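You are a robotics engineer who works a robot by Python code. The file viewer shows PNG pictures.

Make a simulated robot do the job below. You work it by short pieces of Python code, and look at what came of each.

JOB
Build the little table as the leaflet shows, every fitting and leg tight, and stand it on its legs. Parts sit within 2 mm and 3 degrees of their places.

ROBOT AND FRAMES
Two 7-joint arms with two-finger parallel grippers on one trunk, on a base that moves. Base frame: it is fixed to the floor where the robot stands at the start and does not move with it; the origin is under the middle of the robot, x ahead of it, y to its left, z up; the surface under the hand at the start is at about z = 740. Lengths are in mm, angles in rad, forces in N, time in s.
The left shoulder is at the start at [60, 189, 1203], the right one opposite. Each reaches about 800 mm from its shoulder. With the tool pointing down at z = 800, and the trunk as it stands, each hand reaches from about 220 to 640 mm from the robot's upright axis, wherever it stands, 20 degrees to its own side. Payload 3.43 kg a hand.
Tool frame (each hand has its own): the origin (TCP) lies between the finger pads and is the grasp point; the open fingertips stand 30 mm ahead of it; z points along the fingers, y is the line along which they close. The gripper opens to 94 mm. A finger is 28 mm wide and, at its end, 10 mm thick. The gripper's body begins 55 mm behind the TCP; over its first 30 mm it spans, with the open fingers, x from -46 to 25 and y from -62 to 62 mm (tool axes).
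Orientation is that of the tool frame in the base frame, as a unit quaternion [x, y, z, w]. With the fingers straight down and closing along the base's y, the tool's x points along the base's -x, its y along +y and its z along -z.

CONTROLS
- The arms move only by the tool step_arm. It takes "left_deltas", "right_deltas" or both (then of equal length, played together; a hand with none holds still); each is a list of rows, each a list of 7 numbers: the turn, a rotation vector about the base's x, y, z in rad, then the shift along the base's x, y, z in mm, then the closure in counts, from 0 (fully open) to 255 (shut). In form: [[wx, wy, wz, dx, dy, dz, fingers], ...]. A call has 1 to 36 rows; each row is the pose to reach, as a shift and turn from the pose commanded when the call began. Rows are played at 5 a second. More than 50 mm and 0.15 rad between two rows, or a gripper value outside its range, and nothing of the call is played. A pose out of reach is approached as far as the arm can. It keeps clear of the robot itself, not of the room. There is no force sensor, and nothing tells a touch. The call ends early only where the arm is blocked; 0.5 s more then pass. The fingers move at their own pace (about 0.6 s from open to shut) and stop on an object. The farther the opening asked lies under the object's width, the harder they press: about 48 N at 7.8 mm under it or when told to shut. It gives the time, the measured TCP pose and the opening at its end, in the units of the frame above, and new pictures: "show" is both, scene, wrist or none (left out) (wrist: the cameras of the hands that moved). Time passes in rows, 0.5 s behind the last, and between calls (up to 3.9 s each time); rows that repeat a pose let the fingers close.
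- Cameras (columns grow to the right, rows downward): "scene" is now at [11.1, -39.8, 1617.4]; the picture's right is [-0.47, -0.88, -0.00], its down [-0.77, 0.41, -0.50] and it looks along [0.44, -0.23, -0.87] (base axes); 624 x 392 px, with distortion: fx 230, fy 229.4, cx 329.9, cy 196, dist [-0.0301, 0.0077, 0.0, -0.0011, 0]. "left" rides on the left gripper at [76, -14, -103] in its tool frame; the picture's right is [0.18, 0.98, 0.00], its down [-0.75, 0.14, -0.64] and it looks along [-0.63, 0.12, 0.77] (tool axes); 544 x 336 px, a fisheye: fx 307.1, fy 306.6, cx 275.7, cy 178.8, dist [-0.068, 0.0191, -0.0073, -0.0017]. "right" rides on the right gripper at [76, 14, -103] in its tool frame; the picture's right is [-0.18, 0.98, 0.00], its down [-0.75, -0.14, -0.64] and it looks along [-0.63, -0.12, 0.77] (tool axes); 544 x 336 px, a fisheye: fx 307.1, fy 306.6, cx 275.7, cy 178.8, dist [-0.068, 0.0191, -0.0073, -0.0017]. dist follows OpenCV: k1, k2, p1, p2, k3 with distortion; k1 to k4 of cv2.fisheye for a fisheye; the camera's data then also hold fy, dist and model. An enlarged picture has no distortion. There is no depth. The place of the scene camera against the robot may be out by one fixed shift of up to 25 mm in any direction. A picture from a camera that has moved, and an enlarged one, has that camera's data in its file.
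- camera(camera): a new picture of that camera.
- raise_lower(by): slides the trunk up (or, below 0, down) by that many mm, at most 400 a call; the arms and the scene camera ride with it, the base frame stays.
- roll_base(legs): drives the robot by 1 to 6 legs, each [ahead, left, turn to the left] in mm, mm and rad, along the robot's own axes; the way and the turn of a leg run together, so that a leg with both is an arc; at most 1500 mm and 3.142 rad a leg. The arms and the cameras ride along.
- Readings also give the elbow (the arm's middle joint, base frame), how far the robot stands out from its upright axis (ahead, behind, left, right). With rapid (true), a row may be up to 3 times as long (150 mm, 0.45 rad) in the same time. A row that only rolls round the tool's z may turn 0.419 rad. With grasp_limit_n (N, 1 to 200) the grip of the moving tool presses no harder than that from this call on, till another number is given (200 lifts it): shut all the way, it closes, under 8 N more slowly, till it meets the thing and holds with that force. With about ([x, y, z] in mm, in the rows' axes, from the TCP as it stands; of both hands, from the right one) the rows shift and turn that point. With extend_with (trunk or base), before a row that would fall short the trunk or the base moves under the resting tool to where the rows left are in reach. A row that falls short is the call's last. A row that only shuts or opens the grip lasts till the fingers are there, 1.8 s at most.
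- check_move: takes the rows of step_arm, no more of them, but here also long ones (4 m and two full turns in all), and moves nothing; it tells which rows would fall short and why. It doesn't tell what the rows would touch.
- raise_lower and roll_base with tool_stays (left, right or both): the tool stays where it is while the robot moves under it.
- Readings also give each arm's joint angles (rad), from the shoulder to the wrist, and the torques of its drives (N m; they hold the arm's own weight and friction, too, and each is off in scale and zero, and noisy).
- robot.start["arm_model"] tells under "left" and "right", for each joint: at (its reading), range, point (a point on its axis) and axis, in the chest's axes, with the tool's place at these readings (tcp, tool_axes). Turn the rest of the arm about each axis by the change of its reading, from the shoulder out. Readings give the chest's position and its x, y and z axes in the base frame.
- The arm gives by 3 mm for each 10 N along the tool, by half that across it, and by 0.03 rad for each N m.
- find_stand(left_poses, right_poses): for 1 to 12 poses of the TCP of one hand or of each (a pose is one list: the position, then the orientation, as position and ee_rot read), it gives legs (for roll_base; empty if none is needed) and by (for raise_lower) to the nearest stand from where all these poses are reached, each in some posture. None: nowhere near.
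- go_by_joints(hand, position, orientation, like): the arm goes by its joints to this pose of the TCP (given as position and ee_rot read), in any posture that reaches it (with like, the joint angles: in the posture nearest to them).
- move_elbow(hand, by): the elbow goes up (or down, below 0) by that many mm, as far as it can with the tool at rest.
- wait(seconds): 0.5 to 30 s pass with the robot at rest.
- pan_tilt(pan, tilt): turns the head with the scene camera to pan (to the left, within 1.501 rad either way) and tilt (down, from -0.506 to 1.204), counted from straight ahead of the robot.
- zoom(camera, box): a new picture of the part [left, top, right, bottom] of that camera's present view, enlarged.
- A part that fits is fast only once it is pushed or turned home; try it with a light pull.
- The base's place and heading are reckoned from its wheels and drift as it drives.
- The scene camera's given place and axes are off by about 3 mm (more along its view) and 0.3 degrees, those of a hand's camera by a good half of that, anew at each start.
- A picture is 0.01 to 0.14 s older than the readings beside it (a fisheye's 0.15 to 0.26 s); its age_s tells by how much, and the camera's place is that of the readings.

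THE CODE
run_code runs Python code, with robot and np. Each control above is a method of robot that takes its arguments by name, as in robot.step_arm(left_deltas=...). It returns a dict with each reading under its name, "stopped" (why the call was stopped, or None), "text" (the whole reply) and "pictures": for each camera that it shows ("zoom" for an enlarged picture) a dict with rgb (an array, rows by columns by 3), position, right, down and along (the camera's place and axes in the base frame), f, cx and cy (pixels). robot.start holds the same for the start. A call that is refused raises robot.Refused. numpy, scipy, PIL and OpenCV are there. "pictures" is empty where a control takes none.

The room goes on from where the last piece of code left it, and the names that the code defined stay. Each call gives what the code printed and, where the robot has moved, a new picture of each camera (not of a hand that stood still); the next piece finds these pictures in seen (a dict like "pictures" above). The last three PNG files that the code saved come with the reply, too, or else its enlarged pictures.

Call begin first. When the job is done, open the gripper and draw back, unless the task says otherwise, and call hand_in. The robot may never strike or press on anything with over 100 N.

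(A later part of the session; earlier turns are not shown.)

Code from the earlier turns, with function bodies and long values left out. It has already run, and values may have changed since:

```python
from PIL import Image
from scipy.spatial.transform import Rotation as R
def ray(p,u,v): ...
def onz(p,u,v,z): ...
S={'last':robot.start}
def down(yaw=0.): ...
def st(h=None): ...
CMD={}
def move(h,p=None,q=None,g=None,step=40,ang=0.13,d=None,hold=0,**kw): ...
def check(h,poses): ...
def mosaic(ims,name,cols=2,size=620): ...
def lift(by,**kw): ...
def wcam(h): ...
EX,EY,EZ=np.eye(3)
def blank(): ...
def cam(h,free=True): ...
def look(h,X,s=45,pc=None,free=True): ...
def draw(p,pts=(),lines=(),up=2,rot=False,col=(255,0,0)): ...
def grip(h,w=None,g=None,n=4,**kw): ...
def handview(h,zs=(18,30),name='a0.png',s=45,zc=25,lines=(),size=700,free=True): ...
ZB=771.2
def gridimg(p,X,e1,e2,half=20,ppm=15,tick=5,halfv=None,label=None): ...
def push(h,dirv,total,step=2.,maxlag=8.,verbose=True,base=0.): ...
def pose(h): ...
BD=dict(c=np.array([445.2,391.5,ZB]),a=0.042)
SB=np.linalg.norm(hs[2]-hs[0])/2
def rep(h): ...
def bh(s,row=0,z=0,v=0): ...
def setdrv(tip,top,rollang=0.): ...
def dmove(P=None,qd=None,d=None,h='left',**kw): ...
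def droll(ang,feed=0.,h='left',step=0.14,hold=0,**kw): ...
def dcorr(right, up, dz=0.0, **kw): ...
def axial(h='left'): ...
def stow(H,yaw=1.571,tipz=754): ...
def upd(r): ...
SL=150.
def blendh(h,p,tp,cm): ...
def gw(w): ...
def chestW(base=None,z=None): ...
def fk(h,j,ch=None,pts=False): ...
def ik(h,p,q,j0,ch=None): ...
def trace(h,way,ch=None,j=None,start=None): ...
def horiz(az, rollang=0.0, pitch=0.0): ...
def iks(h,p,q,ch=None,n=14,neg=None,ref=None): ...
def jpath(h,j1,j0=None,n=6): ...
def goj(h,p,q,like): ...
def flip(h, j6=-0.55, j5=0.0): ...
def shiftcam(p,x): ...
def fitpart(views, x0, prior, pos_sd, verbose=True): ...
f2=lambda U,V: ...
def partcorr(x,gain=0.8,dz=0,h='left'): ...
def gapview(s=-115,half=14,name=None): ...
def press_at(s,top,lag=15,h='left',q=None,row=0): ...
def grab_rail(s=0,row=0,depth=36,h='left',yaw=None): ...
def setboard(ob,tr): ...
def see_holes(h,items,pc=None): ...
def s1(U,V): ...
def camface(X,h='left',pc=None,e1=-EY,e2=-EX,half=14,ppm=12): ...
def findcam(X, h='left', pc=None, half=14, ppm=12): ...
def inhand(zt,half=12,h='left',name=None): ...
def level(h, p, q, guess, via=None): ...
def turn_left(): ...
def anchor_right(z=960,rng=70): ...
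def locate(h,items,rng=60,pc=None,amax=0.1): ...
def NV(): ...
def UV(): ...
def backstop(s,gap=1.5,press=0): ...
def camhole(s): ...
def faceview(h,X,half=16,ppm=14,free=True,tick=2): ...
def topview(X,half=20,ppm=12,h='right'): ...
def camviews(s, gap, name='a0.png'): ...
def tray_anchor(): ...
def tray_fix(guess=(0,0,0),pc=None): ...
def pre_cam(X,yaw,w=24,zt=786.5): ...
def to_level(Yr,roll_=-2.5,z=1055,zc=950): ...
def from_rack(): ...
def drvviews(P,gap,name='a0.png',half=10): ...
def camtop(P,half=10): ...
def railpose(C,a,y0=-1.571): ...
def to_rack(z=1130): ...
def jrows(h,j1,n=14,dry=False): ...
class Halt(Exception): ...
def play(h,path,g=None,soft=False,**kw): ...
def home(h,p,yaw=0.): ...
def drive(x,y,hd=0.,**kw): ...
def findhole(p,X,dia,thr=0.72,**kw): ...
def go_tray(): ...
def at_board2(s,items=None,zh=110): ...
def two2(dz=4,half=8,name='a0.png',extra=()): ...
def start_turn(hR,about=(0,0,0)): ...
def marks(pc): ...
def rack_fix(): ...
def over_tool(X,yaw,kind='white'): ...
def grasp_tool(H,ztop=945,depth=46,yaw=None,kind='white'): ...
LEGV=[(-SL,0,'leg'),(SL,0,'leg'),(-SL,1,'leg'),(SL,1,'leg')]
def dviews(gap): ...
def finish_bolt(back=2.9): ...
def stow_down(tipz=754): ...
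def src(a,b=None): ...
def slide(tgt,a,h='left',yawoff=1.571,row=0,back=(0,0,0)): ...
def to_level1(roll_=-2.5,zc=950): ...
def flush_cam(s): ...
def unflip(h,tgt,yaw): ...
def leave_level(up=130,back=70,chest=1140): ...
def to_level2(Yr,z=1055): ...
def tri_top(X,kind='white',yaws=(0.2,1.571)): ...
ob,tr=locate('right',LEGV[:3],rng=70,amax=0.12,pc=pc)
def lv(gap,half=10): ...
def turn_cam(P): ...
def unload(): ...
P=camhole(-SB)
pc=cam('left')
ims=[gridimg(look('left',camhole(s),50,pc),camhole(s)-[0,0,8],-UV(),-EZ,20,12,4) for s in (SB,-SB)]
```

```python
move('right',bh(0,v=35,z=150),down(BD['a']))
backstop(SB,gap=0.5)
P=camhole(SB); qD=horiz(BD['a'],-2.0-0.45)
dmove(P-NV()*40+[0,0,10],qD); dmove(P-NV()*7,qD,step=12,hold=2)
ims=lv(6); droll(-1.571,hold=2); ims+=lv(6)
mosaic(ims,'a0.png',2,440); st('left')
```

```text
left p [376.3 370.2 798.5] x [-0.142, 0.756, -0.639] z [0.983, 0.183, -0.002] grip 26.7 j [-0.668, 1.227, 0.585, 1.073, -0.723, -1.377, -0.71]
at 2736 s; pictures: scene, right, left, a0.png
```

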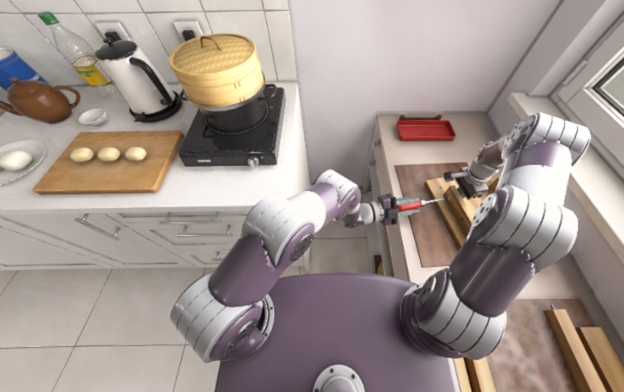

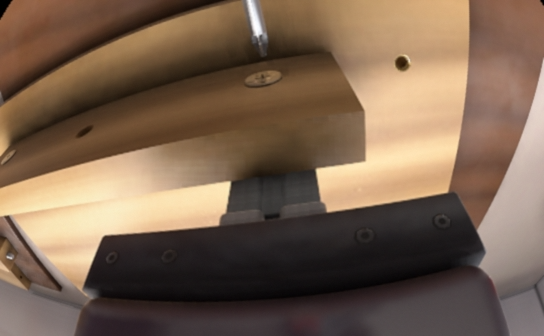

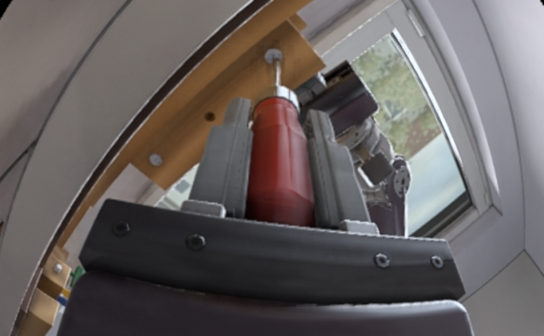

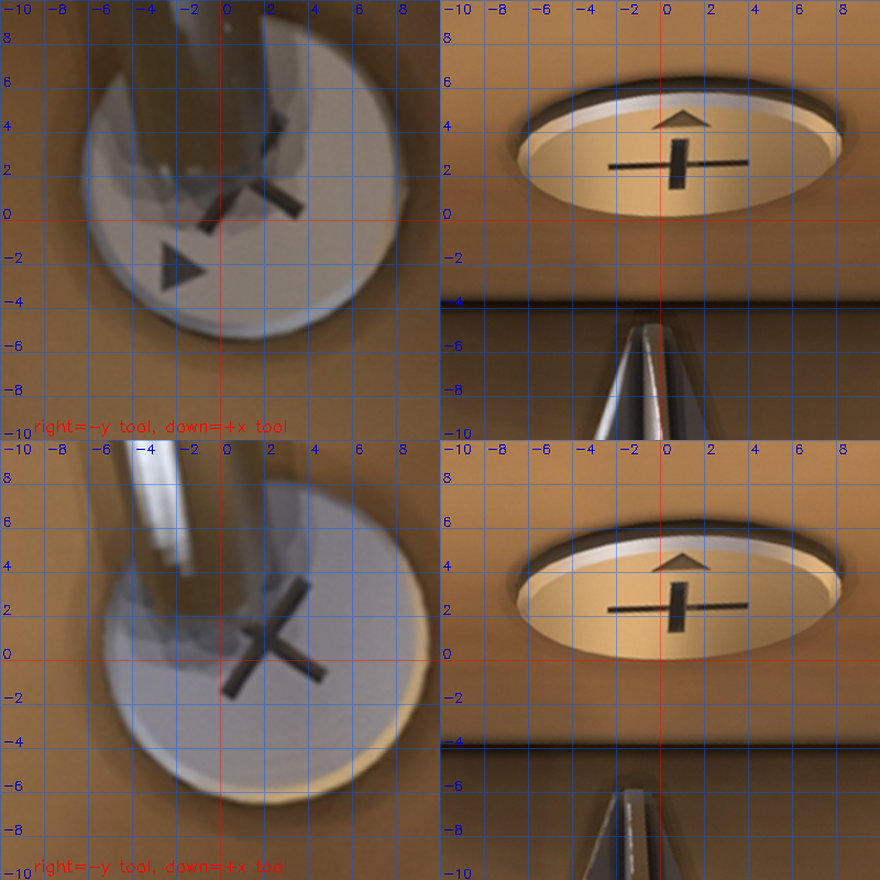

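```python
setdrv([2.0,-0.4,142.5],[1.0,0,-48])
dcorr(1.1,1.35,dz=6.5)
mosaic(lv(1.7,8),'a0.png',2,440); rep('left')
```

```text
p [382.5 370.4 795.3] err [-0.1  1.7 -0.6] rot(tool) [ 2.  4. -0.] j7 -0.707 tq7 -0.06 w 26.7
at 2736 s; pictures: scene, left, a0.png
```

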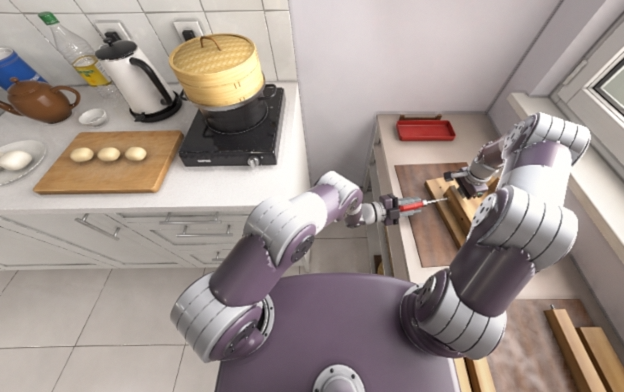

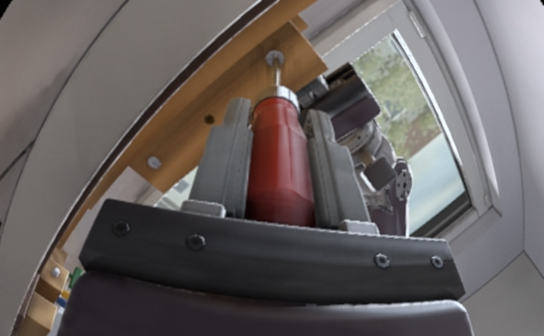

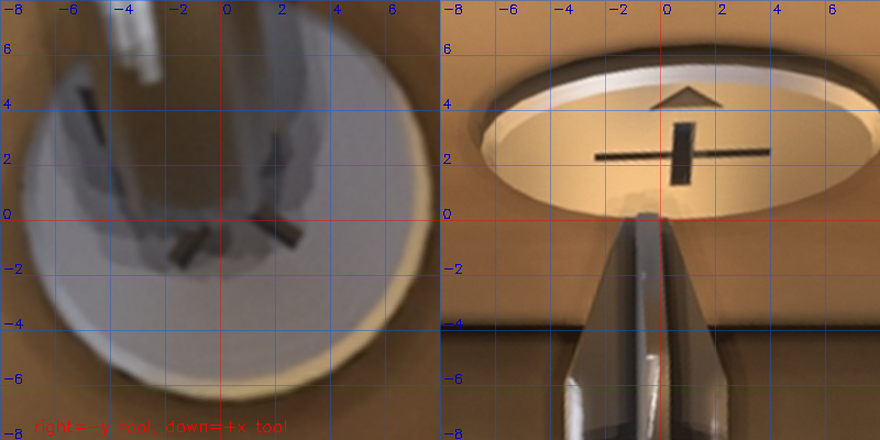

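```python
dmove(d=-UV()*0.85+EZ*0.25+NV()*0.7,hold=2)
ims=lv(1.3,8)
l=push('left',NV(),12,step=2,maxlag=3.2)
ims+=lv(-3,8)
mosaic(ims,'a0.png',4,300); rep('left')
```

```text
cmd [385.4 368.3 796.2] lag 0.2 err [-0.2 -0.3  1.6] rot [-0.  7.  4.] tq [-0.38, -13.58, -9.94, -3.15] 26.7
cmd [387.4 368.7 796.2] lag -0.9 err [ 0.7  1.3 -0.3] rot [-4.  4.  2.] tq [-1.21, -13.99, -11.3, -4.18] 26.7
cmd [389.3 369.1 796.2] lag 1.0 err [-1.1  0.8 -0.6] rot [-14.   1.   3.] tq [-4.4, -15.1, -13.15, -4.89] 26.7
cmd [391.3 369.4 796.2] lag 3.9 err [-4.2  0.8 -0.4] rot [-11.   0.   3.] tq [-4.01, -15.3, -12.44, -4.54] 26.7
p [387.1 370.2 795.8] err [-4.2  0.8 -0.4] rot(tool) [ -0.   4. -11.] j7 -0.689 tq7 -0.19 w 26.7
at 2740 s; pictures: scene, left, a0.png
```

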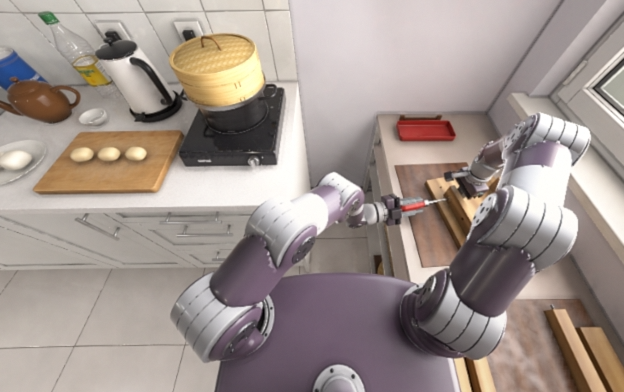

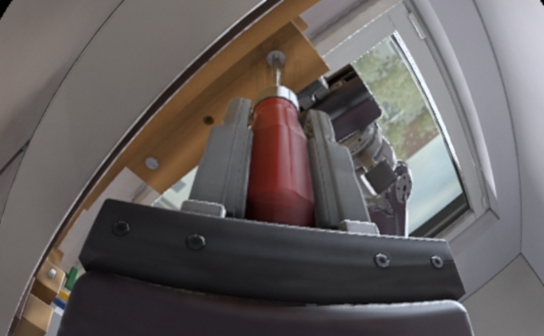

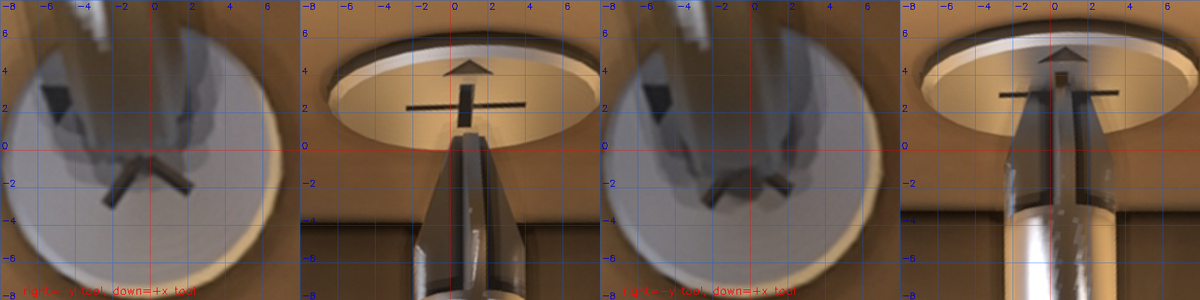

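```python
move('right',d=-NV()*5,step=2)
l=push('left',NV(),16,step=2,maxlag=12.3,verbose=False); print(np.round(l,1))
def nip2(n,da,rotmax,view=None,h='left',tqmax=1.5):
    ims=[]; peak=0
    for i in range(n):
        r=droll(da,0.0,h=h)
        rv=-(CMD[h][1].inv()*pose(h)[1]).as_rotvec()[2]*1000; lag=(CMD[h][0]-pose(h)[0])@axial(h); peak=max(peak,rv)
        print('%d tq %.2f rot %d lag %.1f w %.1f'%(i,r[h+'_joint torques'][6],rv,lag,r[h+'_grip_width']))
        if view: ims.append(view())
        if rv>rotmax or abs(r[h+'_joint torques'][6])>tqmax or (peak>24 and rv<peak-9): break
    return ims
ims=[camtop(P,7)]+nip2(9,0.03,42,view=lambda:camtop(P,7))
mosaic(ims,'a0.png',5,240)
```

```text
[ 6.3  8.   9.9 10.7 11.6 11.6 12.8]
0 tq -1.09 rot 36 lag 13.3 w 26.7
1 tq -1.24 rot 39 lag 13.3 w 26.7
2 tq -1.25 rot 43 lag 13.3 w 26.7
at 2746 s; pictures: scene, right, left, a0.png
```

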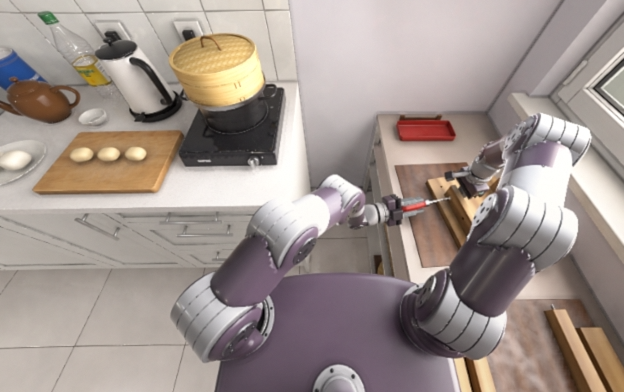

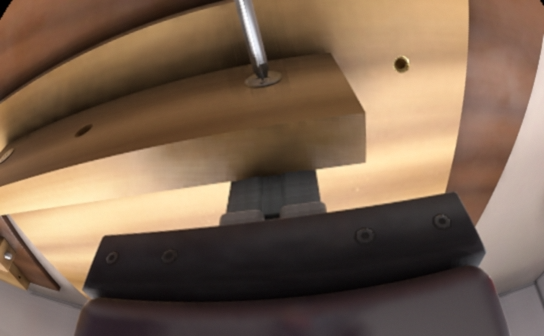

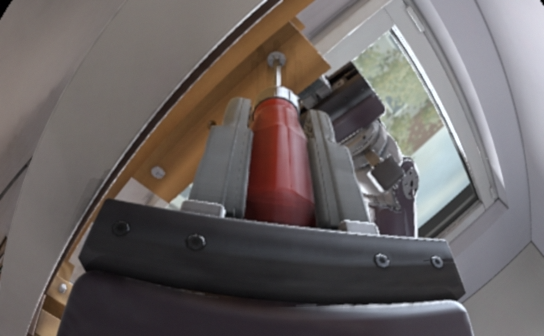

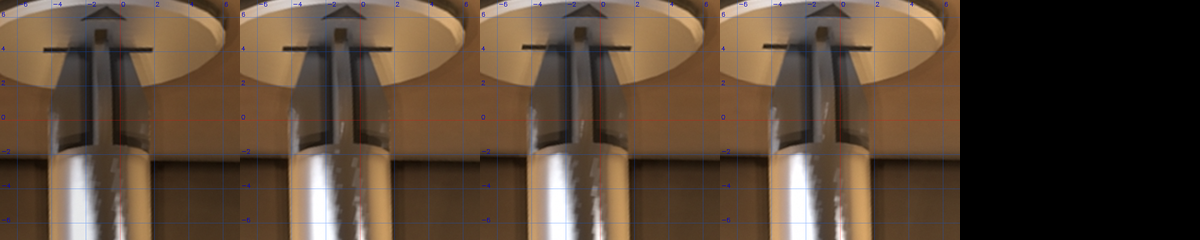

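```python
droll(-0.05); move('right',d=NV()*5,step=2); dmove(d=-NV()*19,step=4); dmove(d=-NV()*40,step=12,hold=1)
pc=cam('left'); im=gridimg(look('left',camhole(SB),45,pc),camhole(SB),-UV(),-EZ,12,16,4); Image.fromarray(im).save('a0.png')
```

```text
at 2750 s; pictures: scene, right, left, a0.png
```

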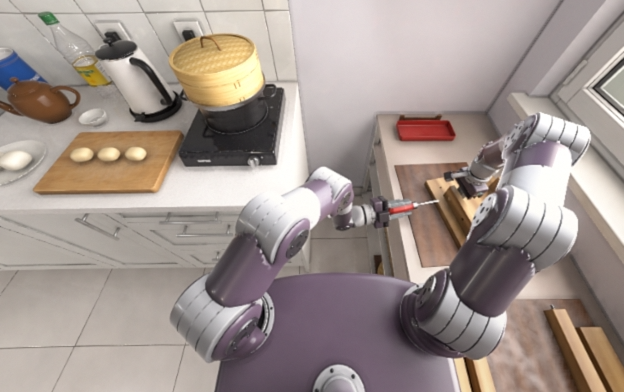

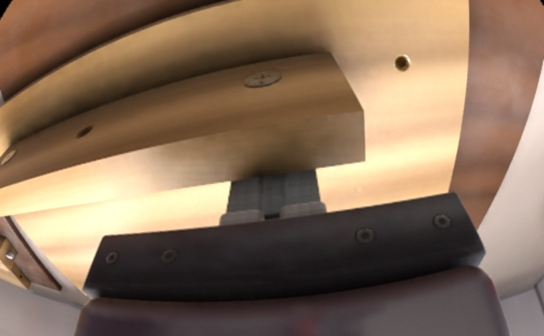

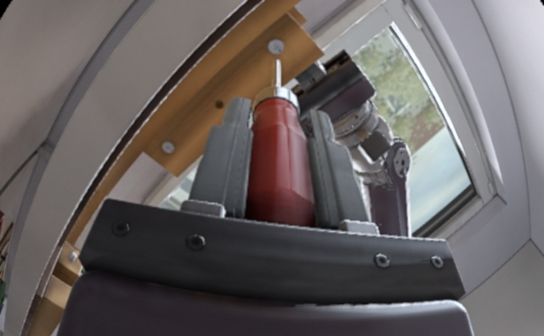

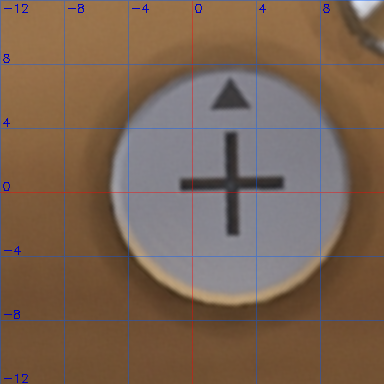

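```python
dmove(d=-NV()*25+EZ*25); move('left',[275,260,915],horiz(0.3,-2.5))
move('right',d=NV()*6); move('right',d=[0,0,110])
def spin(Cfinal,afinal,C=(572,398),h='right'):
    a0=BD['a']; zt=ZB+54; C=np.r_[C,zt]
    def rp(C,a): return C-R.from_euler('z',a).apply([95,0,0]),down(a-1.571)
    Cf=np.r_[np.array(Cfinal[:2])+R.from_euler('z',afinal).apply([95,0,0])[:2],zt]
    way=[(bh(0,z=54),down(a0-1.571))]+[rp(C,a) for a in np.linspace(a0,np.pi+afinal,8)]+[rp(Cf,np.pi+afinal)]
    move(h,bh(0,z=150),down(a0-1.571),g=gw(60),hold=2)
    z=look(h,bh(0,z=60),120); Image.fromarray(gridimg(z,bh(0,z=60),-UV(),-NV(),30,6,5)).save('a1.png')
    t_=check(h,way); print(t_)
    if 'every row' not in t_: raise Halt('reach')
    grab_rail(h=h,yaw=a0-1.571)
    move(h,*rp(C,a0),step=10); rep(h)
    aa=np.linspace(a0,np.pi+afinal+0.03,7)
    for x0,x1 in zip(aa[:-1],aa[1:]):
        play(h,[rp(C,x) for x in np.linspace(x0,x1,9)[1:]]); rep(h)
        if S['last'][h+'_grip_width']>27: raise Halt('pried')
    move(h,*rp(Cf,np.pi+afinal+0.01),step=8); rep(h)
    e=pose(h)[0]-CMD[h][0]; e[2]=0; move(h,d=e*0.8); grip(h,50); move(h,d=[0,0,75],step=20)
    BD['c']=np.r_[Cfinal[:2],ZB]+e; BD['a']=afinal
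spin([549,317],0.19)
move('right',bh(-35,v=0,z=150),down(0.25),g=0,hold=2,soft=True)
pc=cam('right'); Image.fromarray(gridimg(pc,bh(0,0.2),-UV(),-NV(),200,2.8,10,halfv=80)).save('a0.png')
ob,tr=see_holes('right',LEGV[:3],pc); print(np.round(np.array(ob)-np.array(tr),1))
```

```text
right hand would fall short: row 9, 10 (row 9: joint 7 at its end (1 is at the shoulder); short by 18.0 mm and 2.304 rad; another posture of the arm reaches the last pose; with extend_with the robot looks for a place from which the rows are in reach)
Traceback (most recent call last):
  File "code291", line 21, in <module>
    spin([549,317],0.19)
    ~~~~^^^^^^^^^^^^^^^^
  File "code291", line 11, in spin
    if 'every row' not in t_: raise Halt('reach')
                              ^^^^^^^^^^^^^^^^^^^
Halt: reach
at 2758 s; pictures: scene, right, left, a1.png
```

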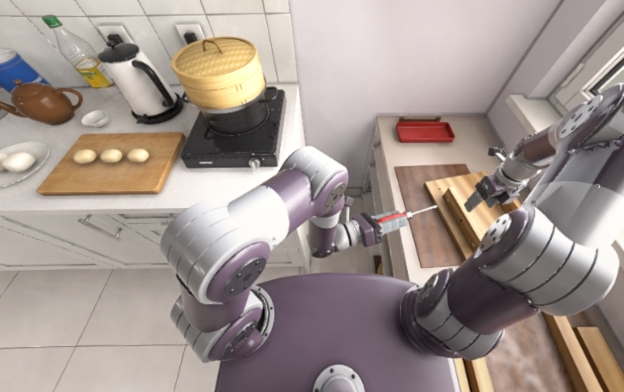

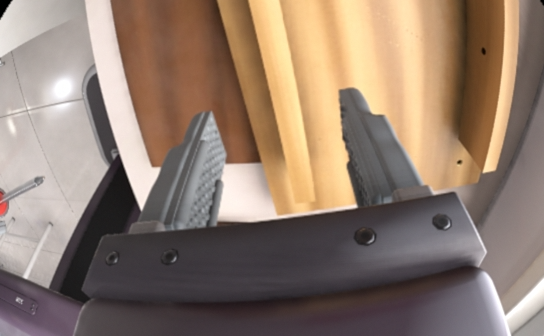

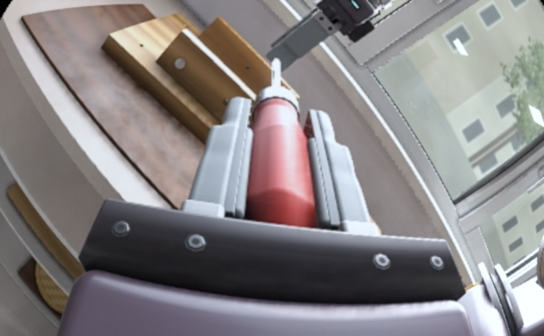

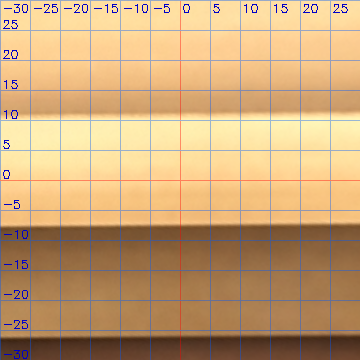

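```python
move('left',[262,228,915],horiz(0.3,-2.5))
print(ik('right',np.array([735,353,825.]),down(np.pi+0.19-1.571),np.array([0.9,0.8,0.2,1.2,0,0.7,-1.0])))
BD['c']=BD['c']+NV()*1.7; BD['a']+=0.005
def spin(Cfinal,afinal,C=(572,398),h='right'):
    a0=BD['a']; zt=ZB+54; C=np.r_[C,zt]
    def rp(C,a): return C-R.from_euler('z',a).apply([95,0,0]),down(a-1.571)
    Cf=np.r_[np.array(Cfinal[:2])+R.from_euler('z',afinal).apply([95,0,0])[:2],zt]
    move(h,bh(0,z=150),down(a0-1.571),g=gw(60))
    grab_rail(h=h,yaw=a0-1.571)
    move(h,*rp(C,a0),step=10); rep(h)
    aa=np.linspace(a0,np.pi+afinal+0.03,7)
    for x0,x1 in zip(aa[:-1],aa[1:]):
        play(h,[rp(C,x) for x in np.linspace(x0,x1,9)[1:]]); rep(h)
        if S['last'][h+'_grip_width']>28: raise Halt('pried')
    move(h,*rp(Cf,np.pi+afinal+0.01),step=8); rep(h)
    e=pose(h)[0]-CMD[h][0]; e[2]=0; move(h,d=e*0.8); grip(h,50); move(h,d=[0,0,65],step=20,soft=True)
    BD['c']=np.r_[Cfinal[:2],ZB]+e; BD['a']=afinal
spin([549,317],0.19)
move('right',bh(-35,v=0,z=150),down(0.25),g=0,hold=2,soft=True)
pc=cam('right'); Image.fromarray(gridimg(pc,bh(0,0.2),-UV(),-NV(),200,2.8,10,halfv=80)).save('a0.png')
ob,tr=see_holes('right',LEGV[:3],pc); print(np.round(np.array(ob)-np.array(tr),1))
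```

```text
(array([ 0.9 ,  1.17,  0.08,  0.93,  0.  ,  0.96, -1.1 ]), np.float64(0.013823003493076753))
width 21.8
p [549.8 315.2 822.6] err [ 0.3 -1.1 -2.6] rot(tool) [-1. -3. -3.] j7 2.257 tq7 -0.01 w 21.8
p [479.8 379.2 824.3] err [ 1.  -0.5 -0.9] rot(tool) [ 1. -4. 17.] j7 2.517 tq7 -0.78 w 21.8
p [500.  334.1 824.3] err [-0.7 -1.1 -0.9] rot(tool) [-0.  3. 31.] j7 1.881 tq7 -1.6 w 24.1
p [542.8 306.4 822.8] err [ 0.8 -1.5 -2.4] rot(tool) [-4. -0. 25.] j7 1.222 tq7 -1.33 w 23.9
p [592.2 303.  823.8] err [ 0.7 -2.1 -1.4] rot(tool) [-2.  0. 21.] j7 0.592 tq7 -1.1 w 23.4
p [636.9 326.  821.8] err [ 1.2 -1.5 -3.4] rot(tool) [-4. -2. 22.] j7 0.03 tq7 -1.14 w 22.1
p [663.1 367.5 823.4] err [ 0.5 -1.7 -1.8] rot(tool) [-4.  5. 32.] j7 -0.464 tq7 -1.44 w 23.1
p [663.7 418.7 823.1] err [-1.   0.  -2.1] rot(tool) [ 0.  0. 21.] j7 -0.937 tq7 -1.12 w 23.8
p [732.2 355.  824.3] err [-3.2  1.1 -0.9] rot(tool) [-3. -2.  6.] j7 -1.107 tq7 -0.77 w 21.6
NOTE: ['right hand out of reach, approached as far as the arm can: row 2 (row 2: joint 6 at its end (1 is at the shoulder); short by 9.0 mm and 0.0 rad)']
[[-1.2  4.1  0. ]
 [-0.4  1.7  0. ]]
at 2787 s; pictures: scene, right, left, a0.png
```

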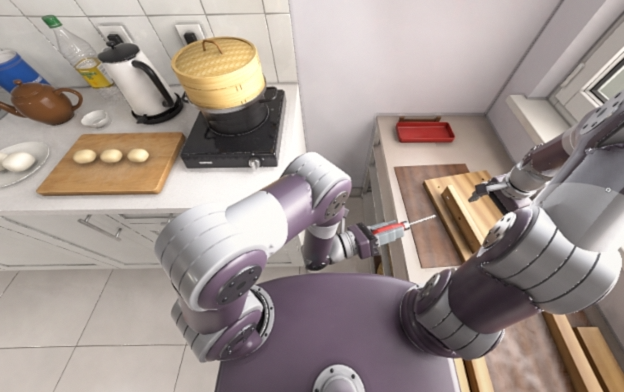

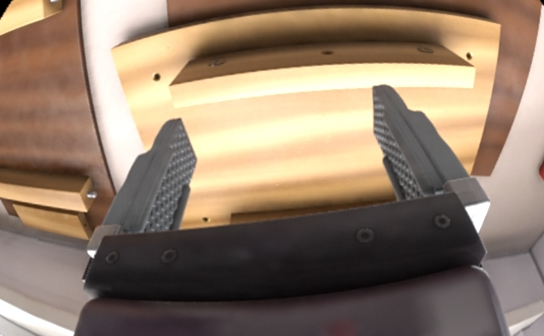

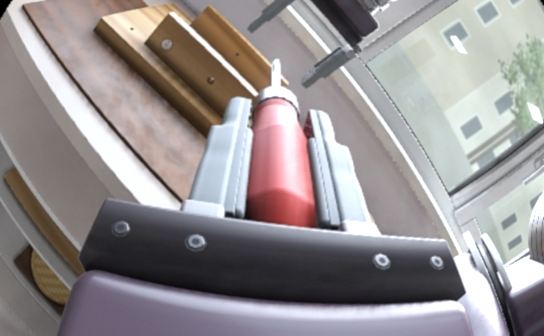

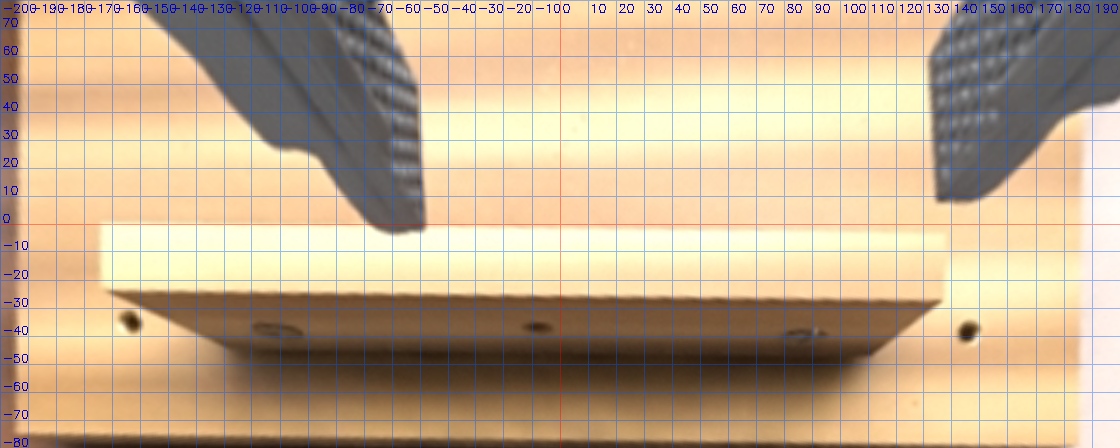

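```python
C_=bh(0,0.2); o=[C_+UV()*153.5-NV()*35,C_-UV()*146-NV()*38.5]; setboard(o,[bh(SL),bh(-SL)])
backstop(SB,gap=0.5)
P=camhole(SB); qD=horiz(BD['a'],-0.99)
dmove(P-NV()*70+[0,0,40],qD); dmove(P-NV()*22,qD,step=15); dmove(P-NV()*6,qD,step=8,hold=2)
mosaic(lv(5,8),'a0.png',2,440); rep('left')
```

```text
board [546.3 322.1 771.2] 0.1783 res 0.24
p [378.3 377.9 796.3] err [2.  0.6 0.3] rot(tool) [ 1. -3. -0.] j7 -0.791 tq7 -0.04 w 26.7
at 2796 s; pictures: scene, right, left, a0.png
```

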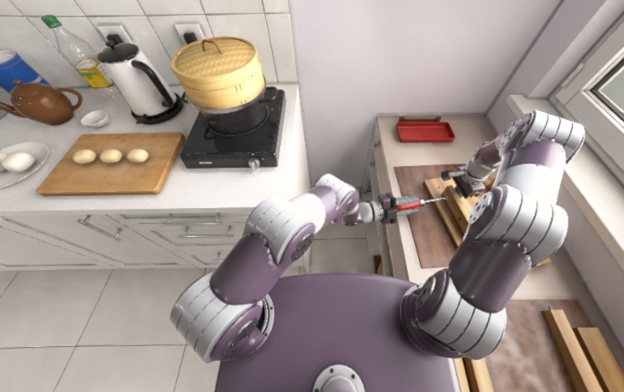

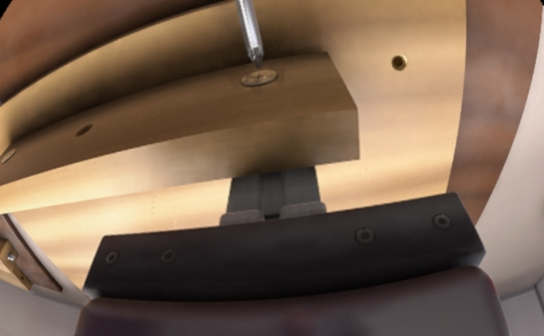

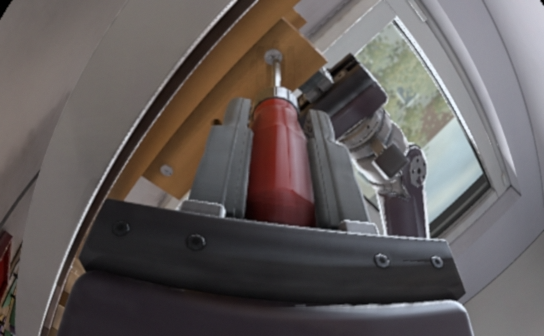

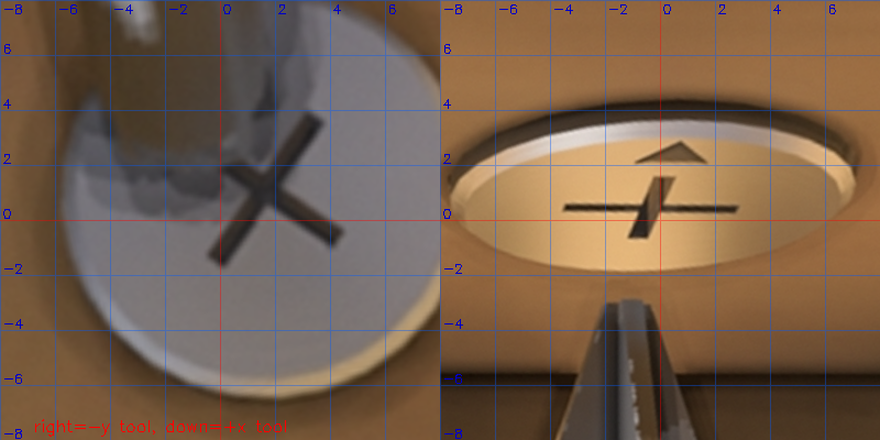

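```python
dmove(d=-NV()*45,step=15)
dmove(bh(0,v=-120,z=45),horiz(BD['a'],-2.9),hold=2)
pc=cam('left')
ims=[gridimg(look('left',camhole(s),50,pc),camhole(s)-[0,0,8],-UV(),-EZ,20,12,4) for s in (SB,-SB)]
mosaic(ims,'a0.png',2,480)
```

```text
at 2800 s; pictures: scene, left, a0.png
```

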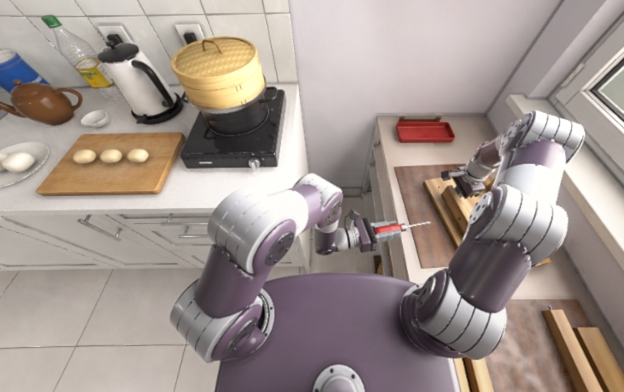

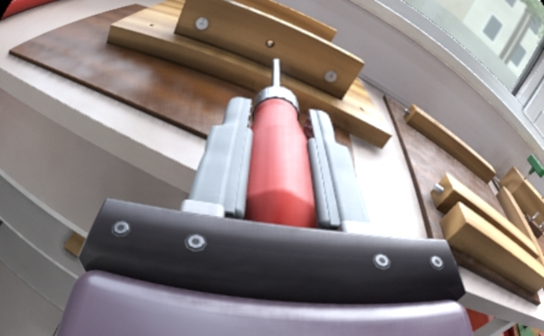

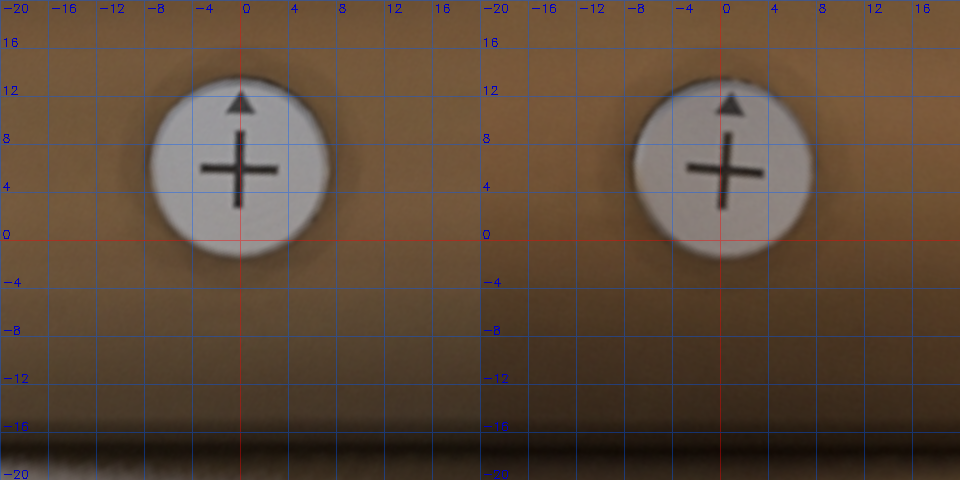

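```python
move('left',[262,228,915],horiz(0.3,-2.5))
move('right',d=NV()*6); move('right',d=[0,0,110],g=0)
move('right',[600,150,930],down(0.2))
lift(1110-S['last']['chest position'][2])
drive(110,-170,1.571)
way=[([780,-110,900],down(0.0))]; print(check('right',way))
move('right',*way[0],hold=2)
pc=cam('right'); Image.fromarray(gridimg(pc,[800,-110,767.4],-EY,-EX,170,3.3,10,halfv=90)).save('a0.png'); st()
```

```text
every row is in reach
left p [265.7 103.6 946.5] x [-0.186, 0.57, 0.801] z [0.952, 0.307, 0.003] grip 26.7 j [-0.764, 0.393, 1.19, 1.74, -0.501, -1.735, -2.585]
right p [ 780.  -111.1  897.5] x [-1.0, -0.001, -0.001] z [0.001, -0.002, -1.0] grip 94.1 j [1.573, 0.744, 0.29, 1.351, -0.003, 0.752, -0.003]
base [119.53, -168.775, 1.568] chest z 1109.2 out [315.0, 260.0, 279.0, 710.0] t 2809.8 stopped None
at 2810 s; pictures: scene, right, left, a0.png
```

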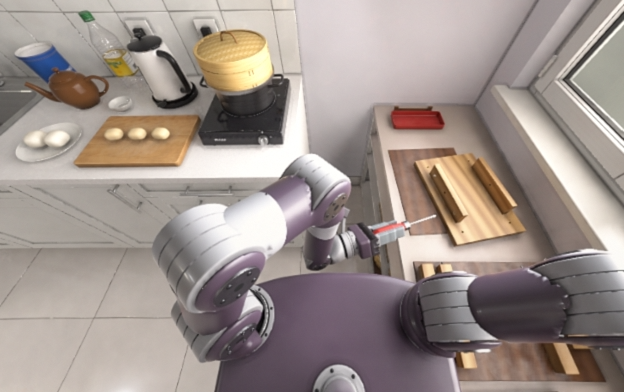

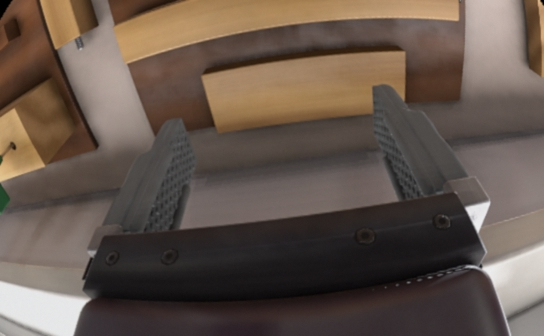

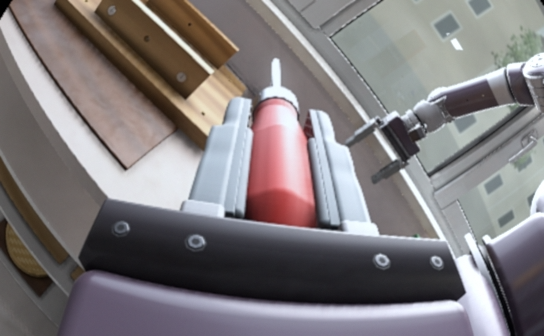

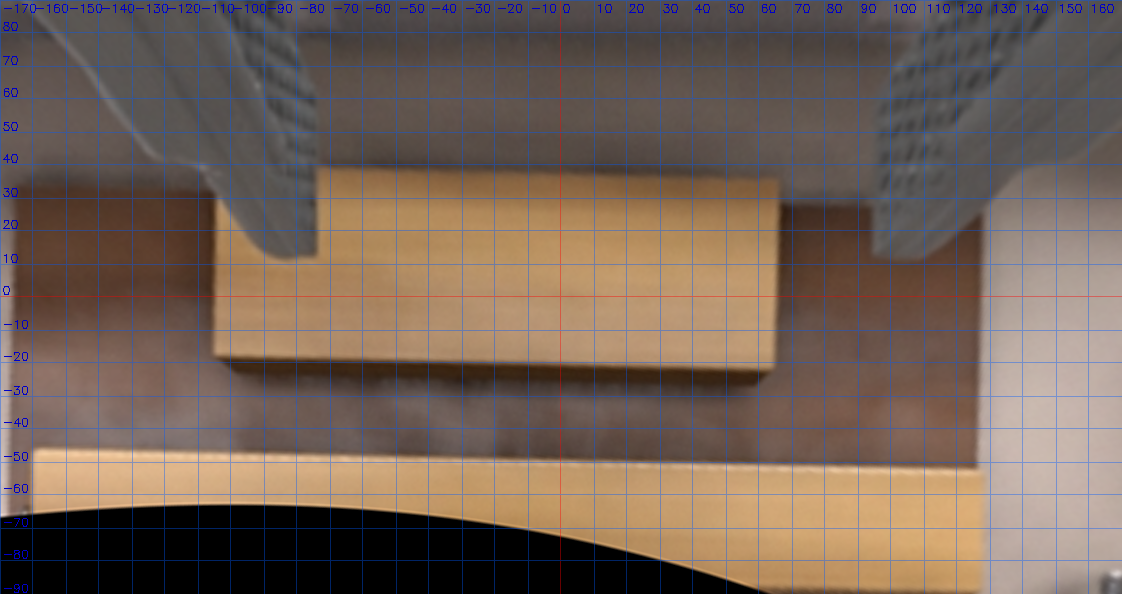

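```python
ps=shiftcam(wcam('scene'),np.array([-10,-5.5,-15,0,0,0.])); pr=cam('right'); pl=cam('left')
zs=look('scene',[880,200,950],90); draw(zs,up=1).save('a0.png')
Image.fromarray(pr['rgb']).resize((1088,672),Image.LANCZOS).save('a1.png')
for nm,p,uvs in (('scene',ps,[(491,87),(560,165),(620,236)]),('right',pr,[(5,283),(60,270),(510,253),(540,258)])):
    for uv in uvs:
        o,d=ray(p,*uv); print(nm,uv,o.round(0),[ (z,round(float((o+d*(z-o[2])/d[2])[0]))) for z in (880,900,920,940,960)])
```

```text
scene (491, 87) [ 109. -150. 1513.] [(880, 891), (900, 866), (920, 841), (940, 817), (960, 792)]
scene (560, 165) [ 109. -150. 1513.] [(880, 956), (900, 929), (920, 903), (940, 876), (960, 849)]
scene (620, 236) [ 109. -150. 1513.] [(880, 986), (900, 958), (920, 930), (940, 902), (960, 875)]
right (5, 283) [ 705.  -98. 1000.] [(880, 943), (900, 904), (920, 864), (940, 824), (960, 785)]
right (60, 270) [ 705.  -98. 1000.] [(880, 885), (900, 855), (920, 825), (940, 795), (960, 765)]
right (510, 253) [ 705.  -98. 1000.] [(880, 941), (900, 902), (920, 863), (940, 823), (960, 784)]
right (540, 258) [ 705.  -98. 1000.] [(880, 985), (900, 938), (920, 892), (940, 845), (960, 799)]
at 2810 s; pictures: a0.png, a1.png
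```

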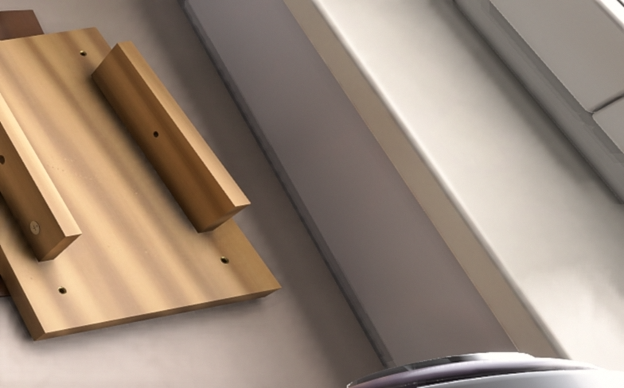

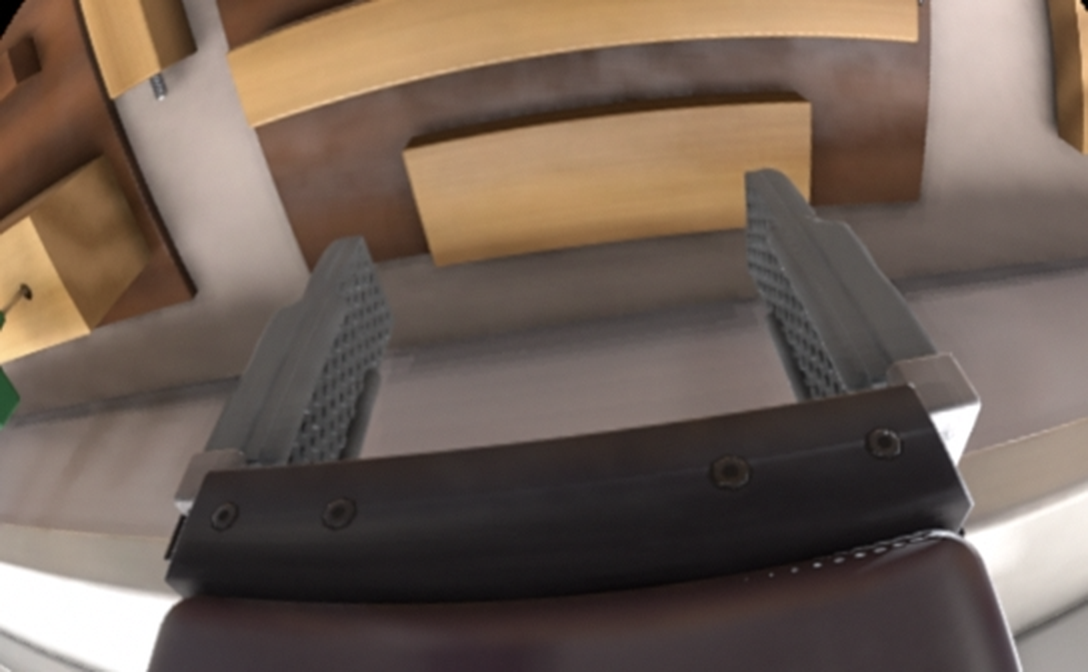

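```python
zs2=shiftcam(zs,np.array([-10,-5.5,-15,0,0,0.]))
def edgeY(views):
    A=[];b=[]
    for p,uv in views:
        o,d=ray(p,*uv); n=np.array([d[2],-d[0]]); n/=np.linalg.norm(n); A.append(n); b.append(n@o[[0,2]])
    return np.linalg.lstsq(np.array(A),np.array(b),rcond=None)[0].round(0)
print('top',edgeY([(zs2,(440,187)),(pr,(25,286)),(pr,(510,253.5))]),'bottom',edgeY([(zs2,(400,175)),(pr,(25,263.5)),(pr,(510,221.5))]))
print('wall foot',onz(pr,280,167,740))
blank()
```

```text
top [853. 924.] bottom [856. 898.]
wall foot [ 905.62 -131.19  740.  ]
at 2810 s; pictures: n.png
```

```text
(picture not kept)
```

```python
L4=np.array([730,-94,783.]); al=-0.021
move('right',[L4[0],L4[1],870],down(al+1.571),g=gw(56),hold=2)
pc=cam('right'); tp,tq=pc['tool']
a=gridimg(pc,[tp[0],tp[1],783],-EY,-EX,40,8,5)
Image.fromarray(a).save('a0.png'); print(tp)
```

```text
[729.57 -93.43 869.75]
at 2813 s; pictures: scene, right, a0.png
```

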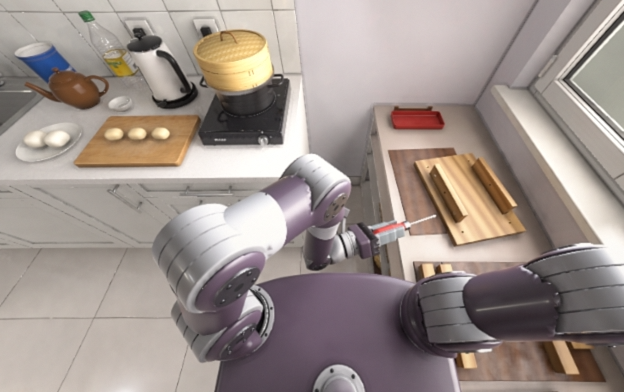

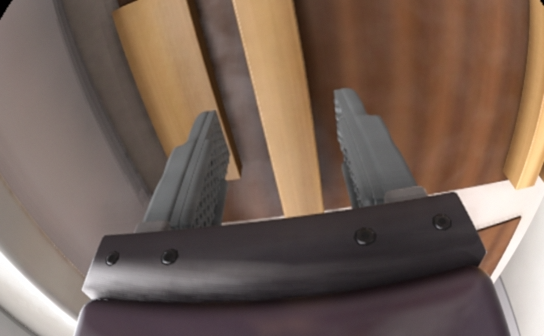

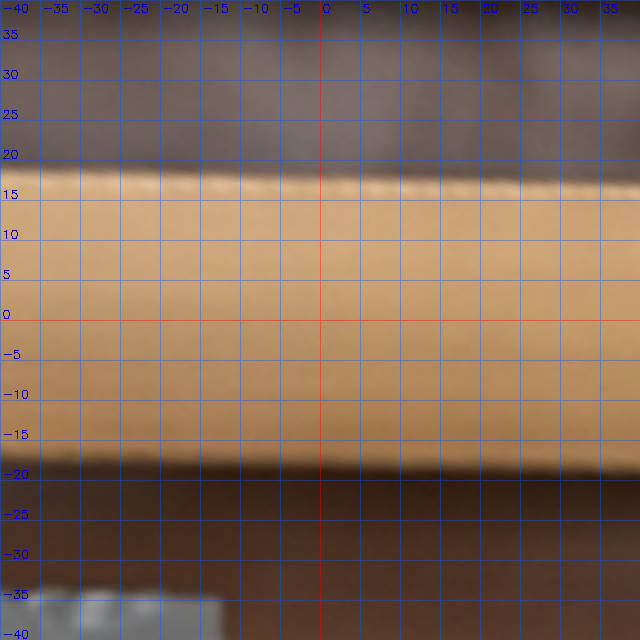

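```python
move('right',[L4[0],L4[1],790],step=15,hold=1); rep('right')
w=grip('right',g=255,n=5); print(w)
if not 33<w<41: raise Halt('grip')
move('right',d=[0,0,15],step=6); move('right',d=[0,0,30])
move('right',[560,-85,835]); move('right',[560,-85,795],step=15,hold=1)
l=push('right',[0,0,-1],12,step=2,maxlag=1.8,verbose=False); print(np.round(l,1),pose('right')[0])
grip('right',56); move('right',d=[0,0,70])
LEG4=np.array([560,-85,783.])
qT=R.from_euler('y',-0.35)*down(0)
way=[([720,-90,850],qT),([798,-90,815],qT),([798,-90,793],qT),([660,-90,793],qT)]
print(check('right',way))
for w_ in way[:2]:
    j,e=ik('right',np.array(w_[0],float),w_[1],np.array(S['last']['right_joint angles'])*[1,1,1,1,1,1,0]); print(fk('right',j,None,True)[2][4:].round(0).tolist())
blank()
```

```text
p [730.1 -95.  788.6] err [ 0.1 -1.  -1.4] rot(tool) [ 1. -2. -2.] j7 -1.525 tq7 -0.06 w 55.8
35.5
[1.1 0.2 1.8 3.8] [560.1  -84.34 790.8 ]
every row is in reach
[[573.0, -94.0, 1210.0], [650.0, -90.0, 1043.0], [674.0, -90.0, 977.0]]
[[640.0, -94.0, 1169.0], [728.0, -90.0, 1008.0], [752.0, -90.0, 942.0]]
at 2824 s; pictures: scene, right, n.png
```

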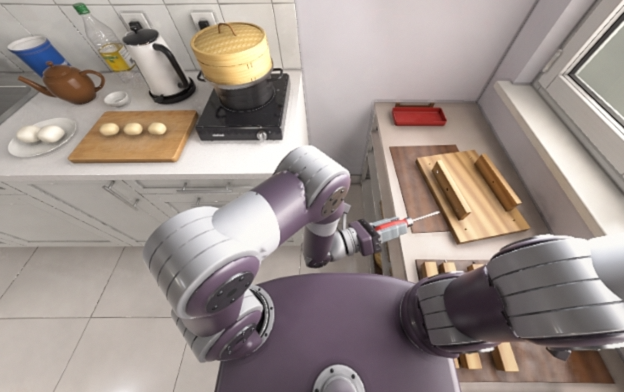

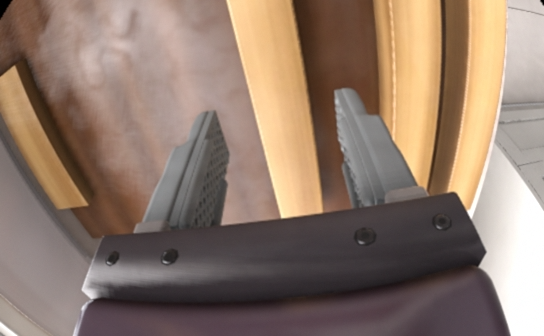

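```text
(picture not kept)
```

```python
qT=R.from_euler('y',-0.12)*down(-0.025)
move('right',[700,-90.5,860],qT,g=gw(80)); move('right',[792,-90.5,812],qT,step=20,hold=1)
l=push('right',[0,0,-1],22,step=1.5,maxlag=2.8,verbose=False); print(np.round(l,1),pose('right')[0])
move('right',d=[-40,0,0],step=5); rep('right')
z=handview('right',(30,),zc=30,s=160,name='a1.png',size=500)
move('right',d=[-95,0,0],step=7); rep('right')
move('right',d=[0,0,25],step=10); move('right',[680,-90,900],down(0),g=0,hold=2)
pc=cam('right'); Image.fromarray(gridimg(pc,[670,-90,767.4],-EY,-EX,110,5,10,halfv=60)).save('a0.png')
```

```text
[ 0.5 -0.2  0.7 -0.6 -0.9  0.   0.5 -0.9  0.5  1.9  3.3] [790.46 -89.57 799.2 ]
p [753.7 -90.6 799.6] err [ 1.7 -0.1  3.7] rot(tool) [  1. -11.   0.] j7 0.093 tq7 -0.03 w 80.3
p [656.2 -90.7 797.2] err [-0.8 -0.2  1.3] rot(tool) [ 5. -2. -2.] j7 0.211 tq7 -0.07 w 80.3
at 2841 s; pictures: scene, right, a1.png, a0.png
```

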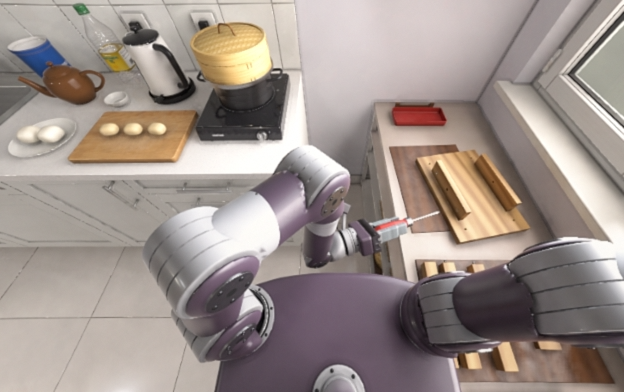

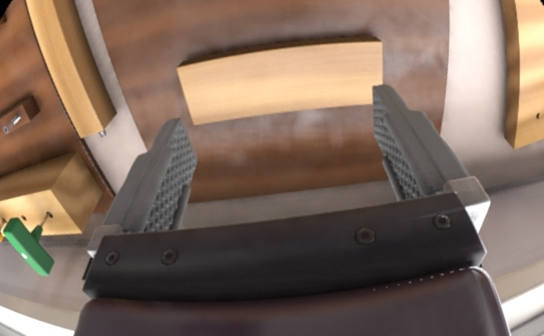

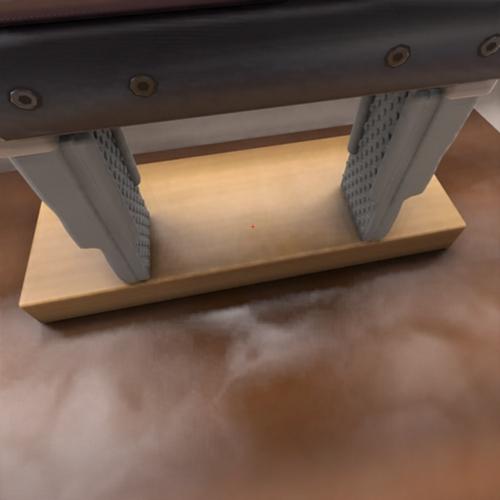

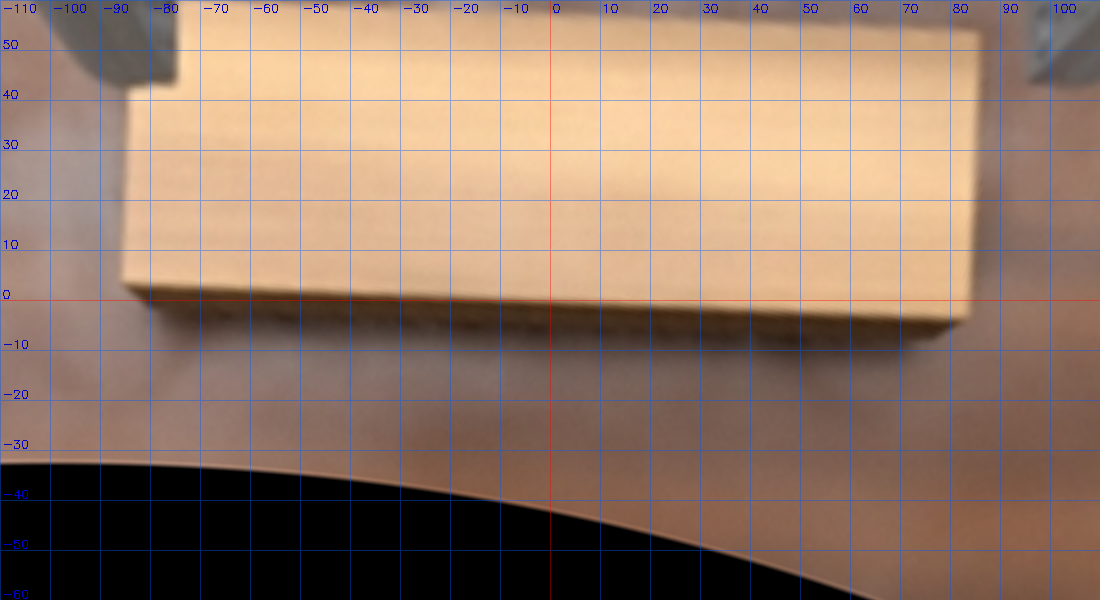

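```python
CP=np.array([698.5,-90,767.4]); ac=-0.04; uc=R.from_euler('z',ac).apply(EY); nc=R.from_euler('z',ac).apply(EX)
Eend=CP-uc*85.5-[0,0,9]
move('right',[690,-215,835],R.from_euler('x',0.3)*down(1.571),hold=2)
pc=cam('right'); z=look('right',Eend,60,pc)
Image.fromarray(gridimg(z,Eend,nc,-EZ,36,14,2,halfv=16)).save('a0.png'); draw(z,rot=True,up=1).save('a1.png')
```

```text
at 2845 s; pictures: scene, right, a0.png, a1.png
```

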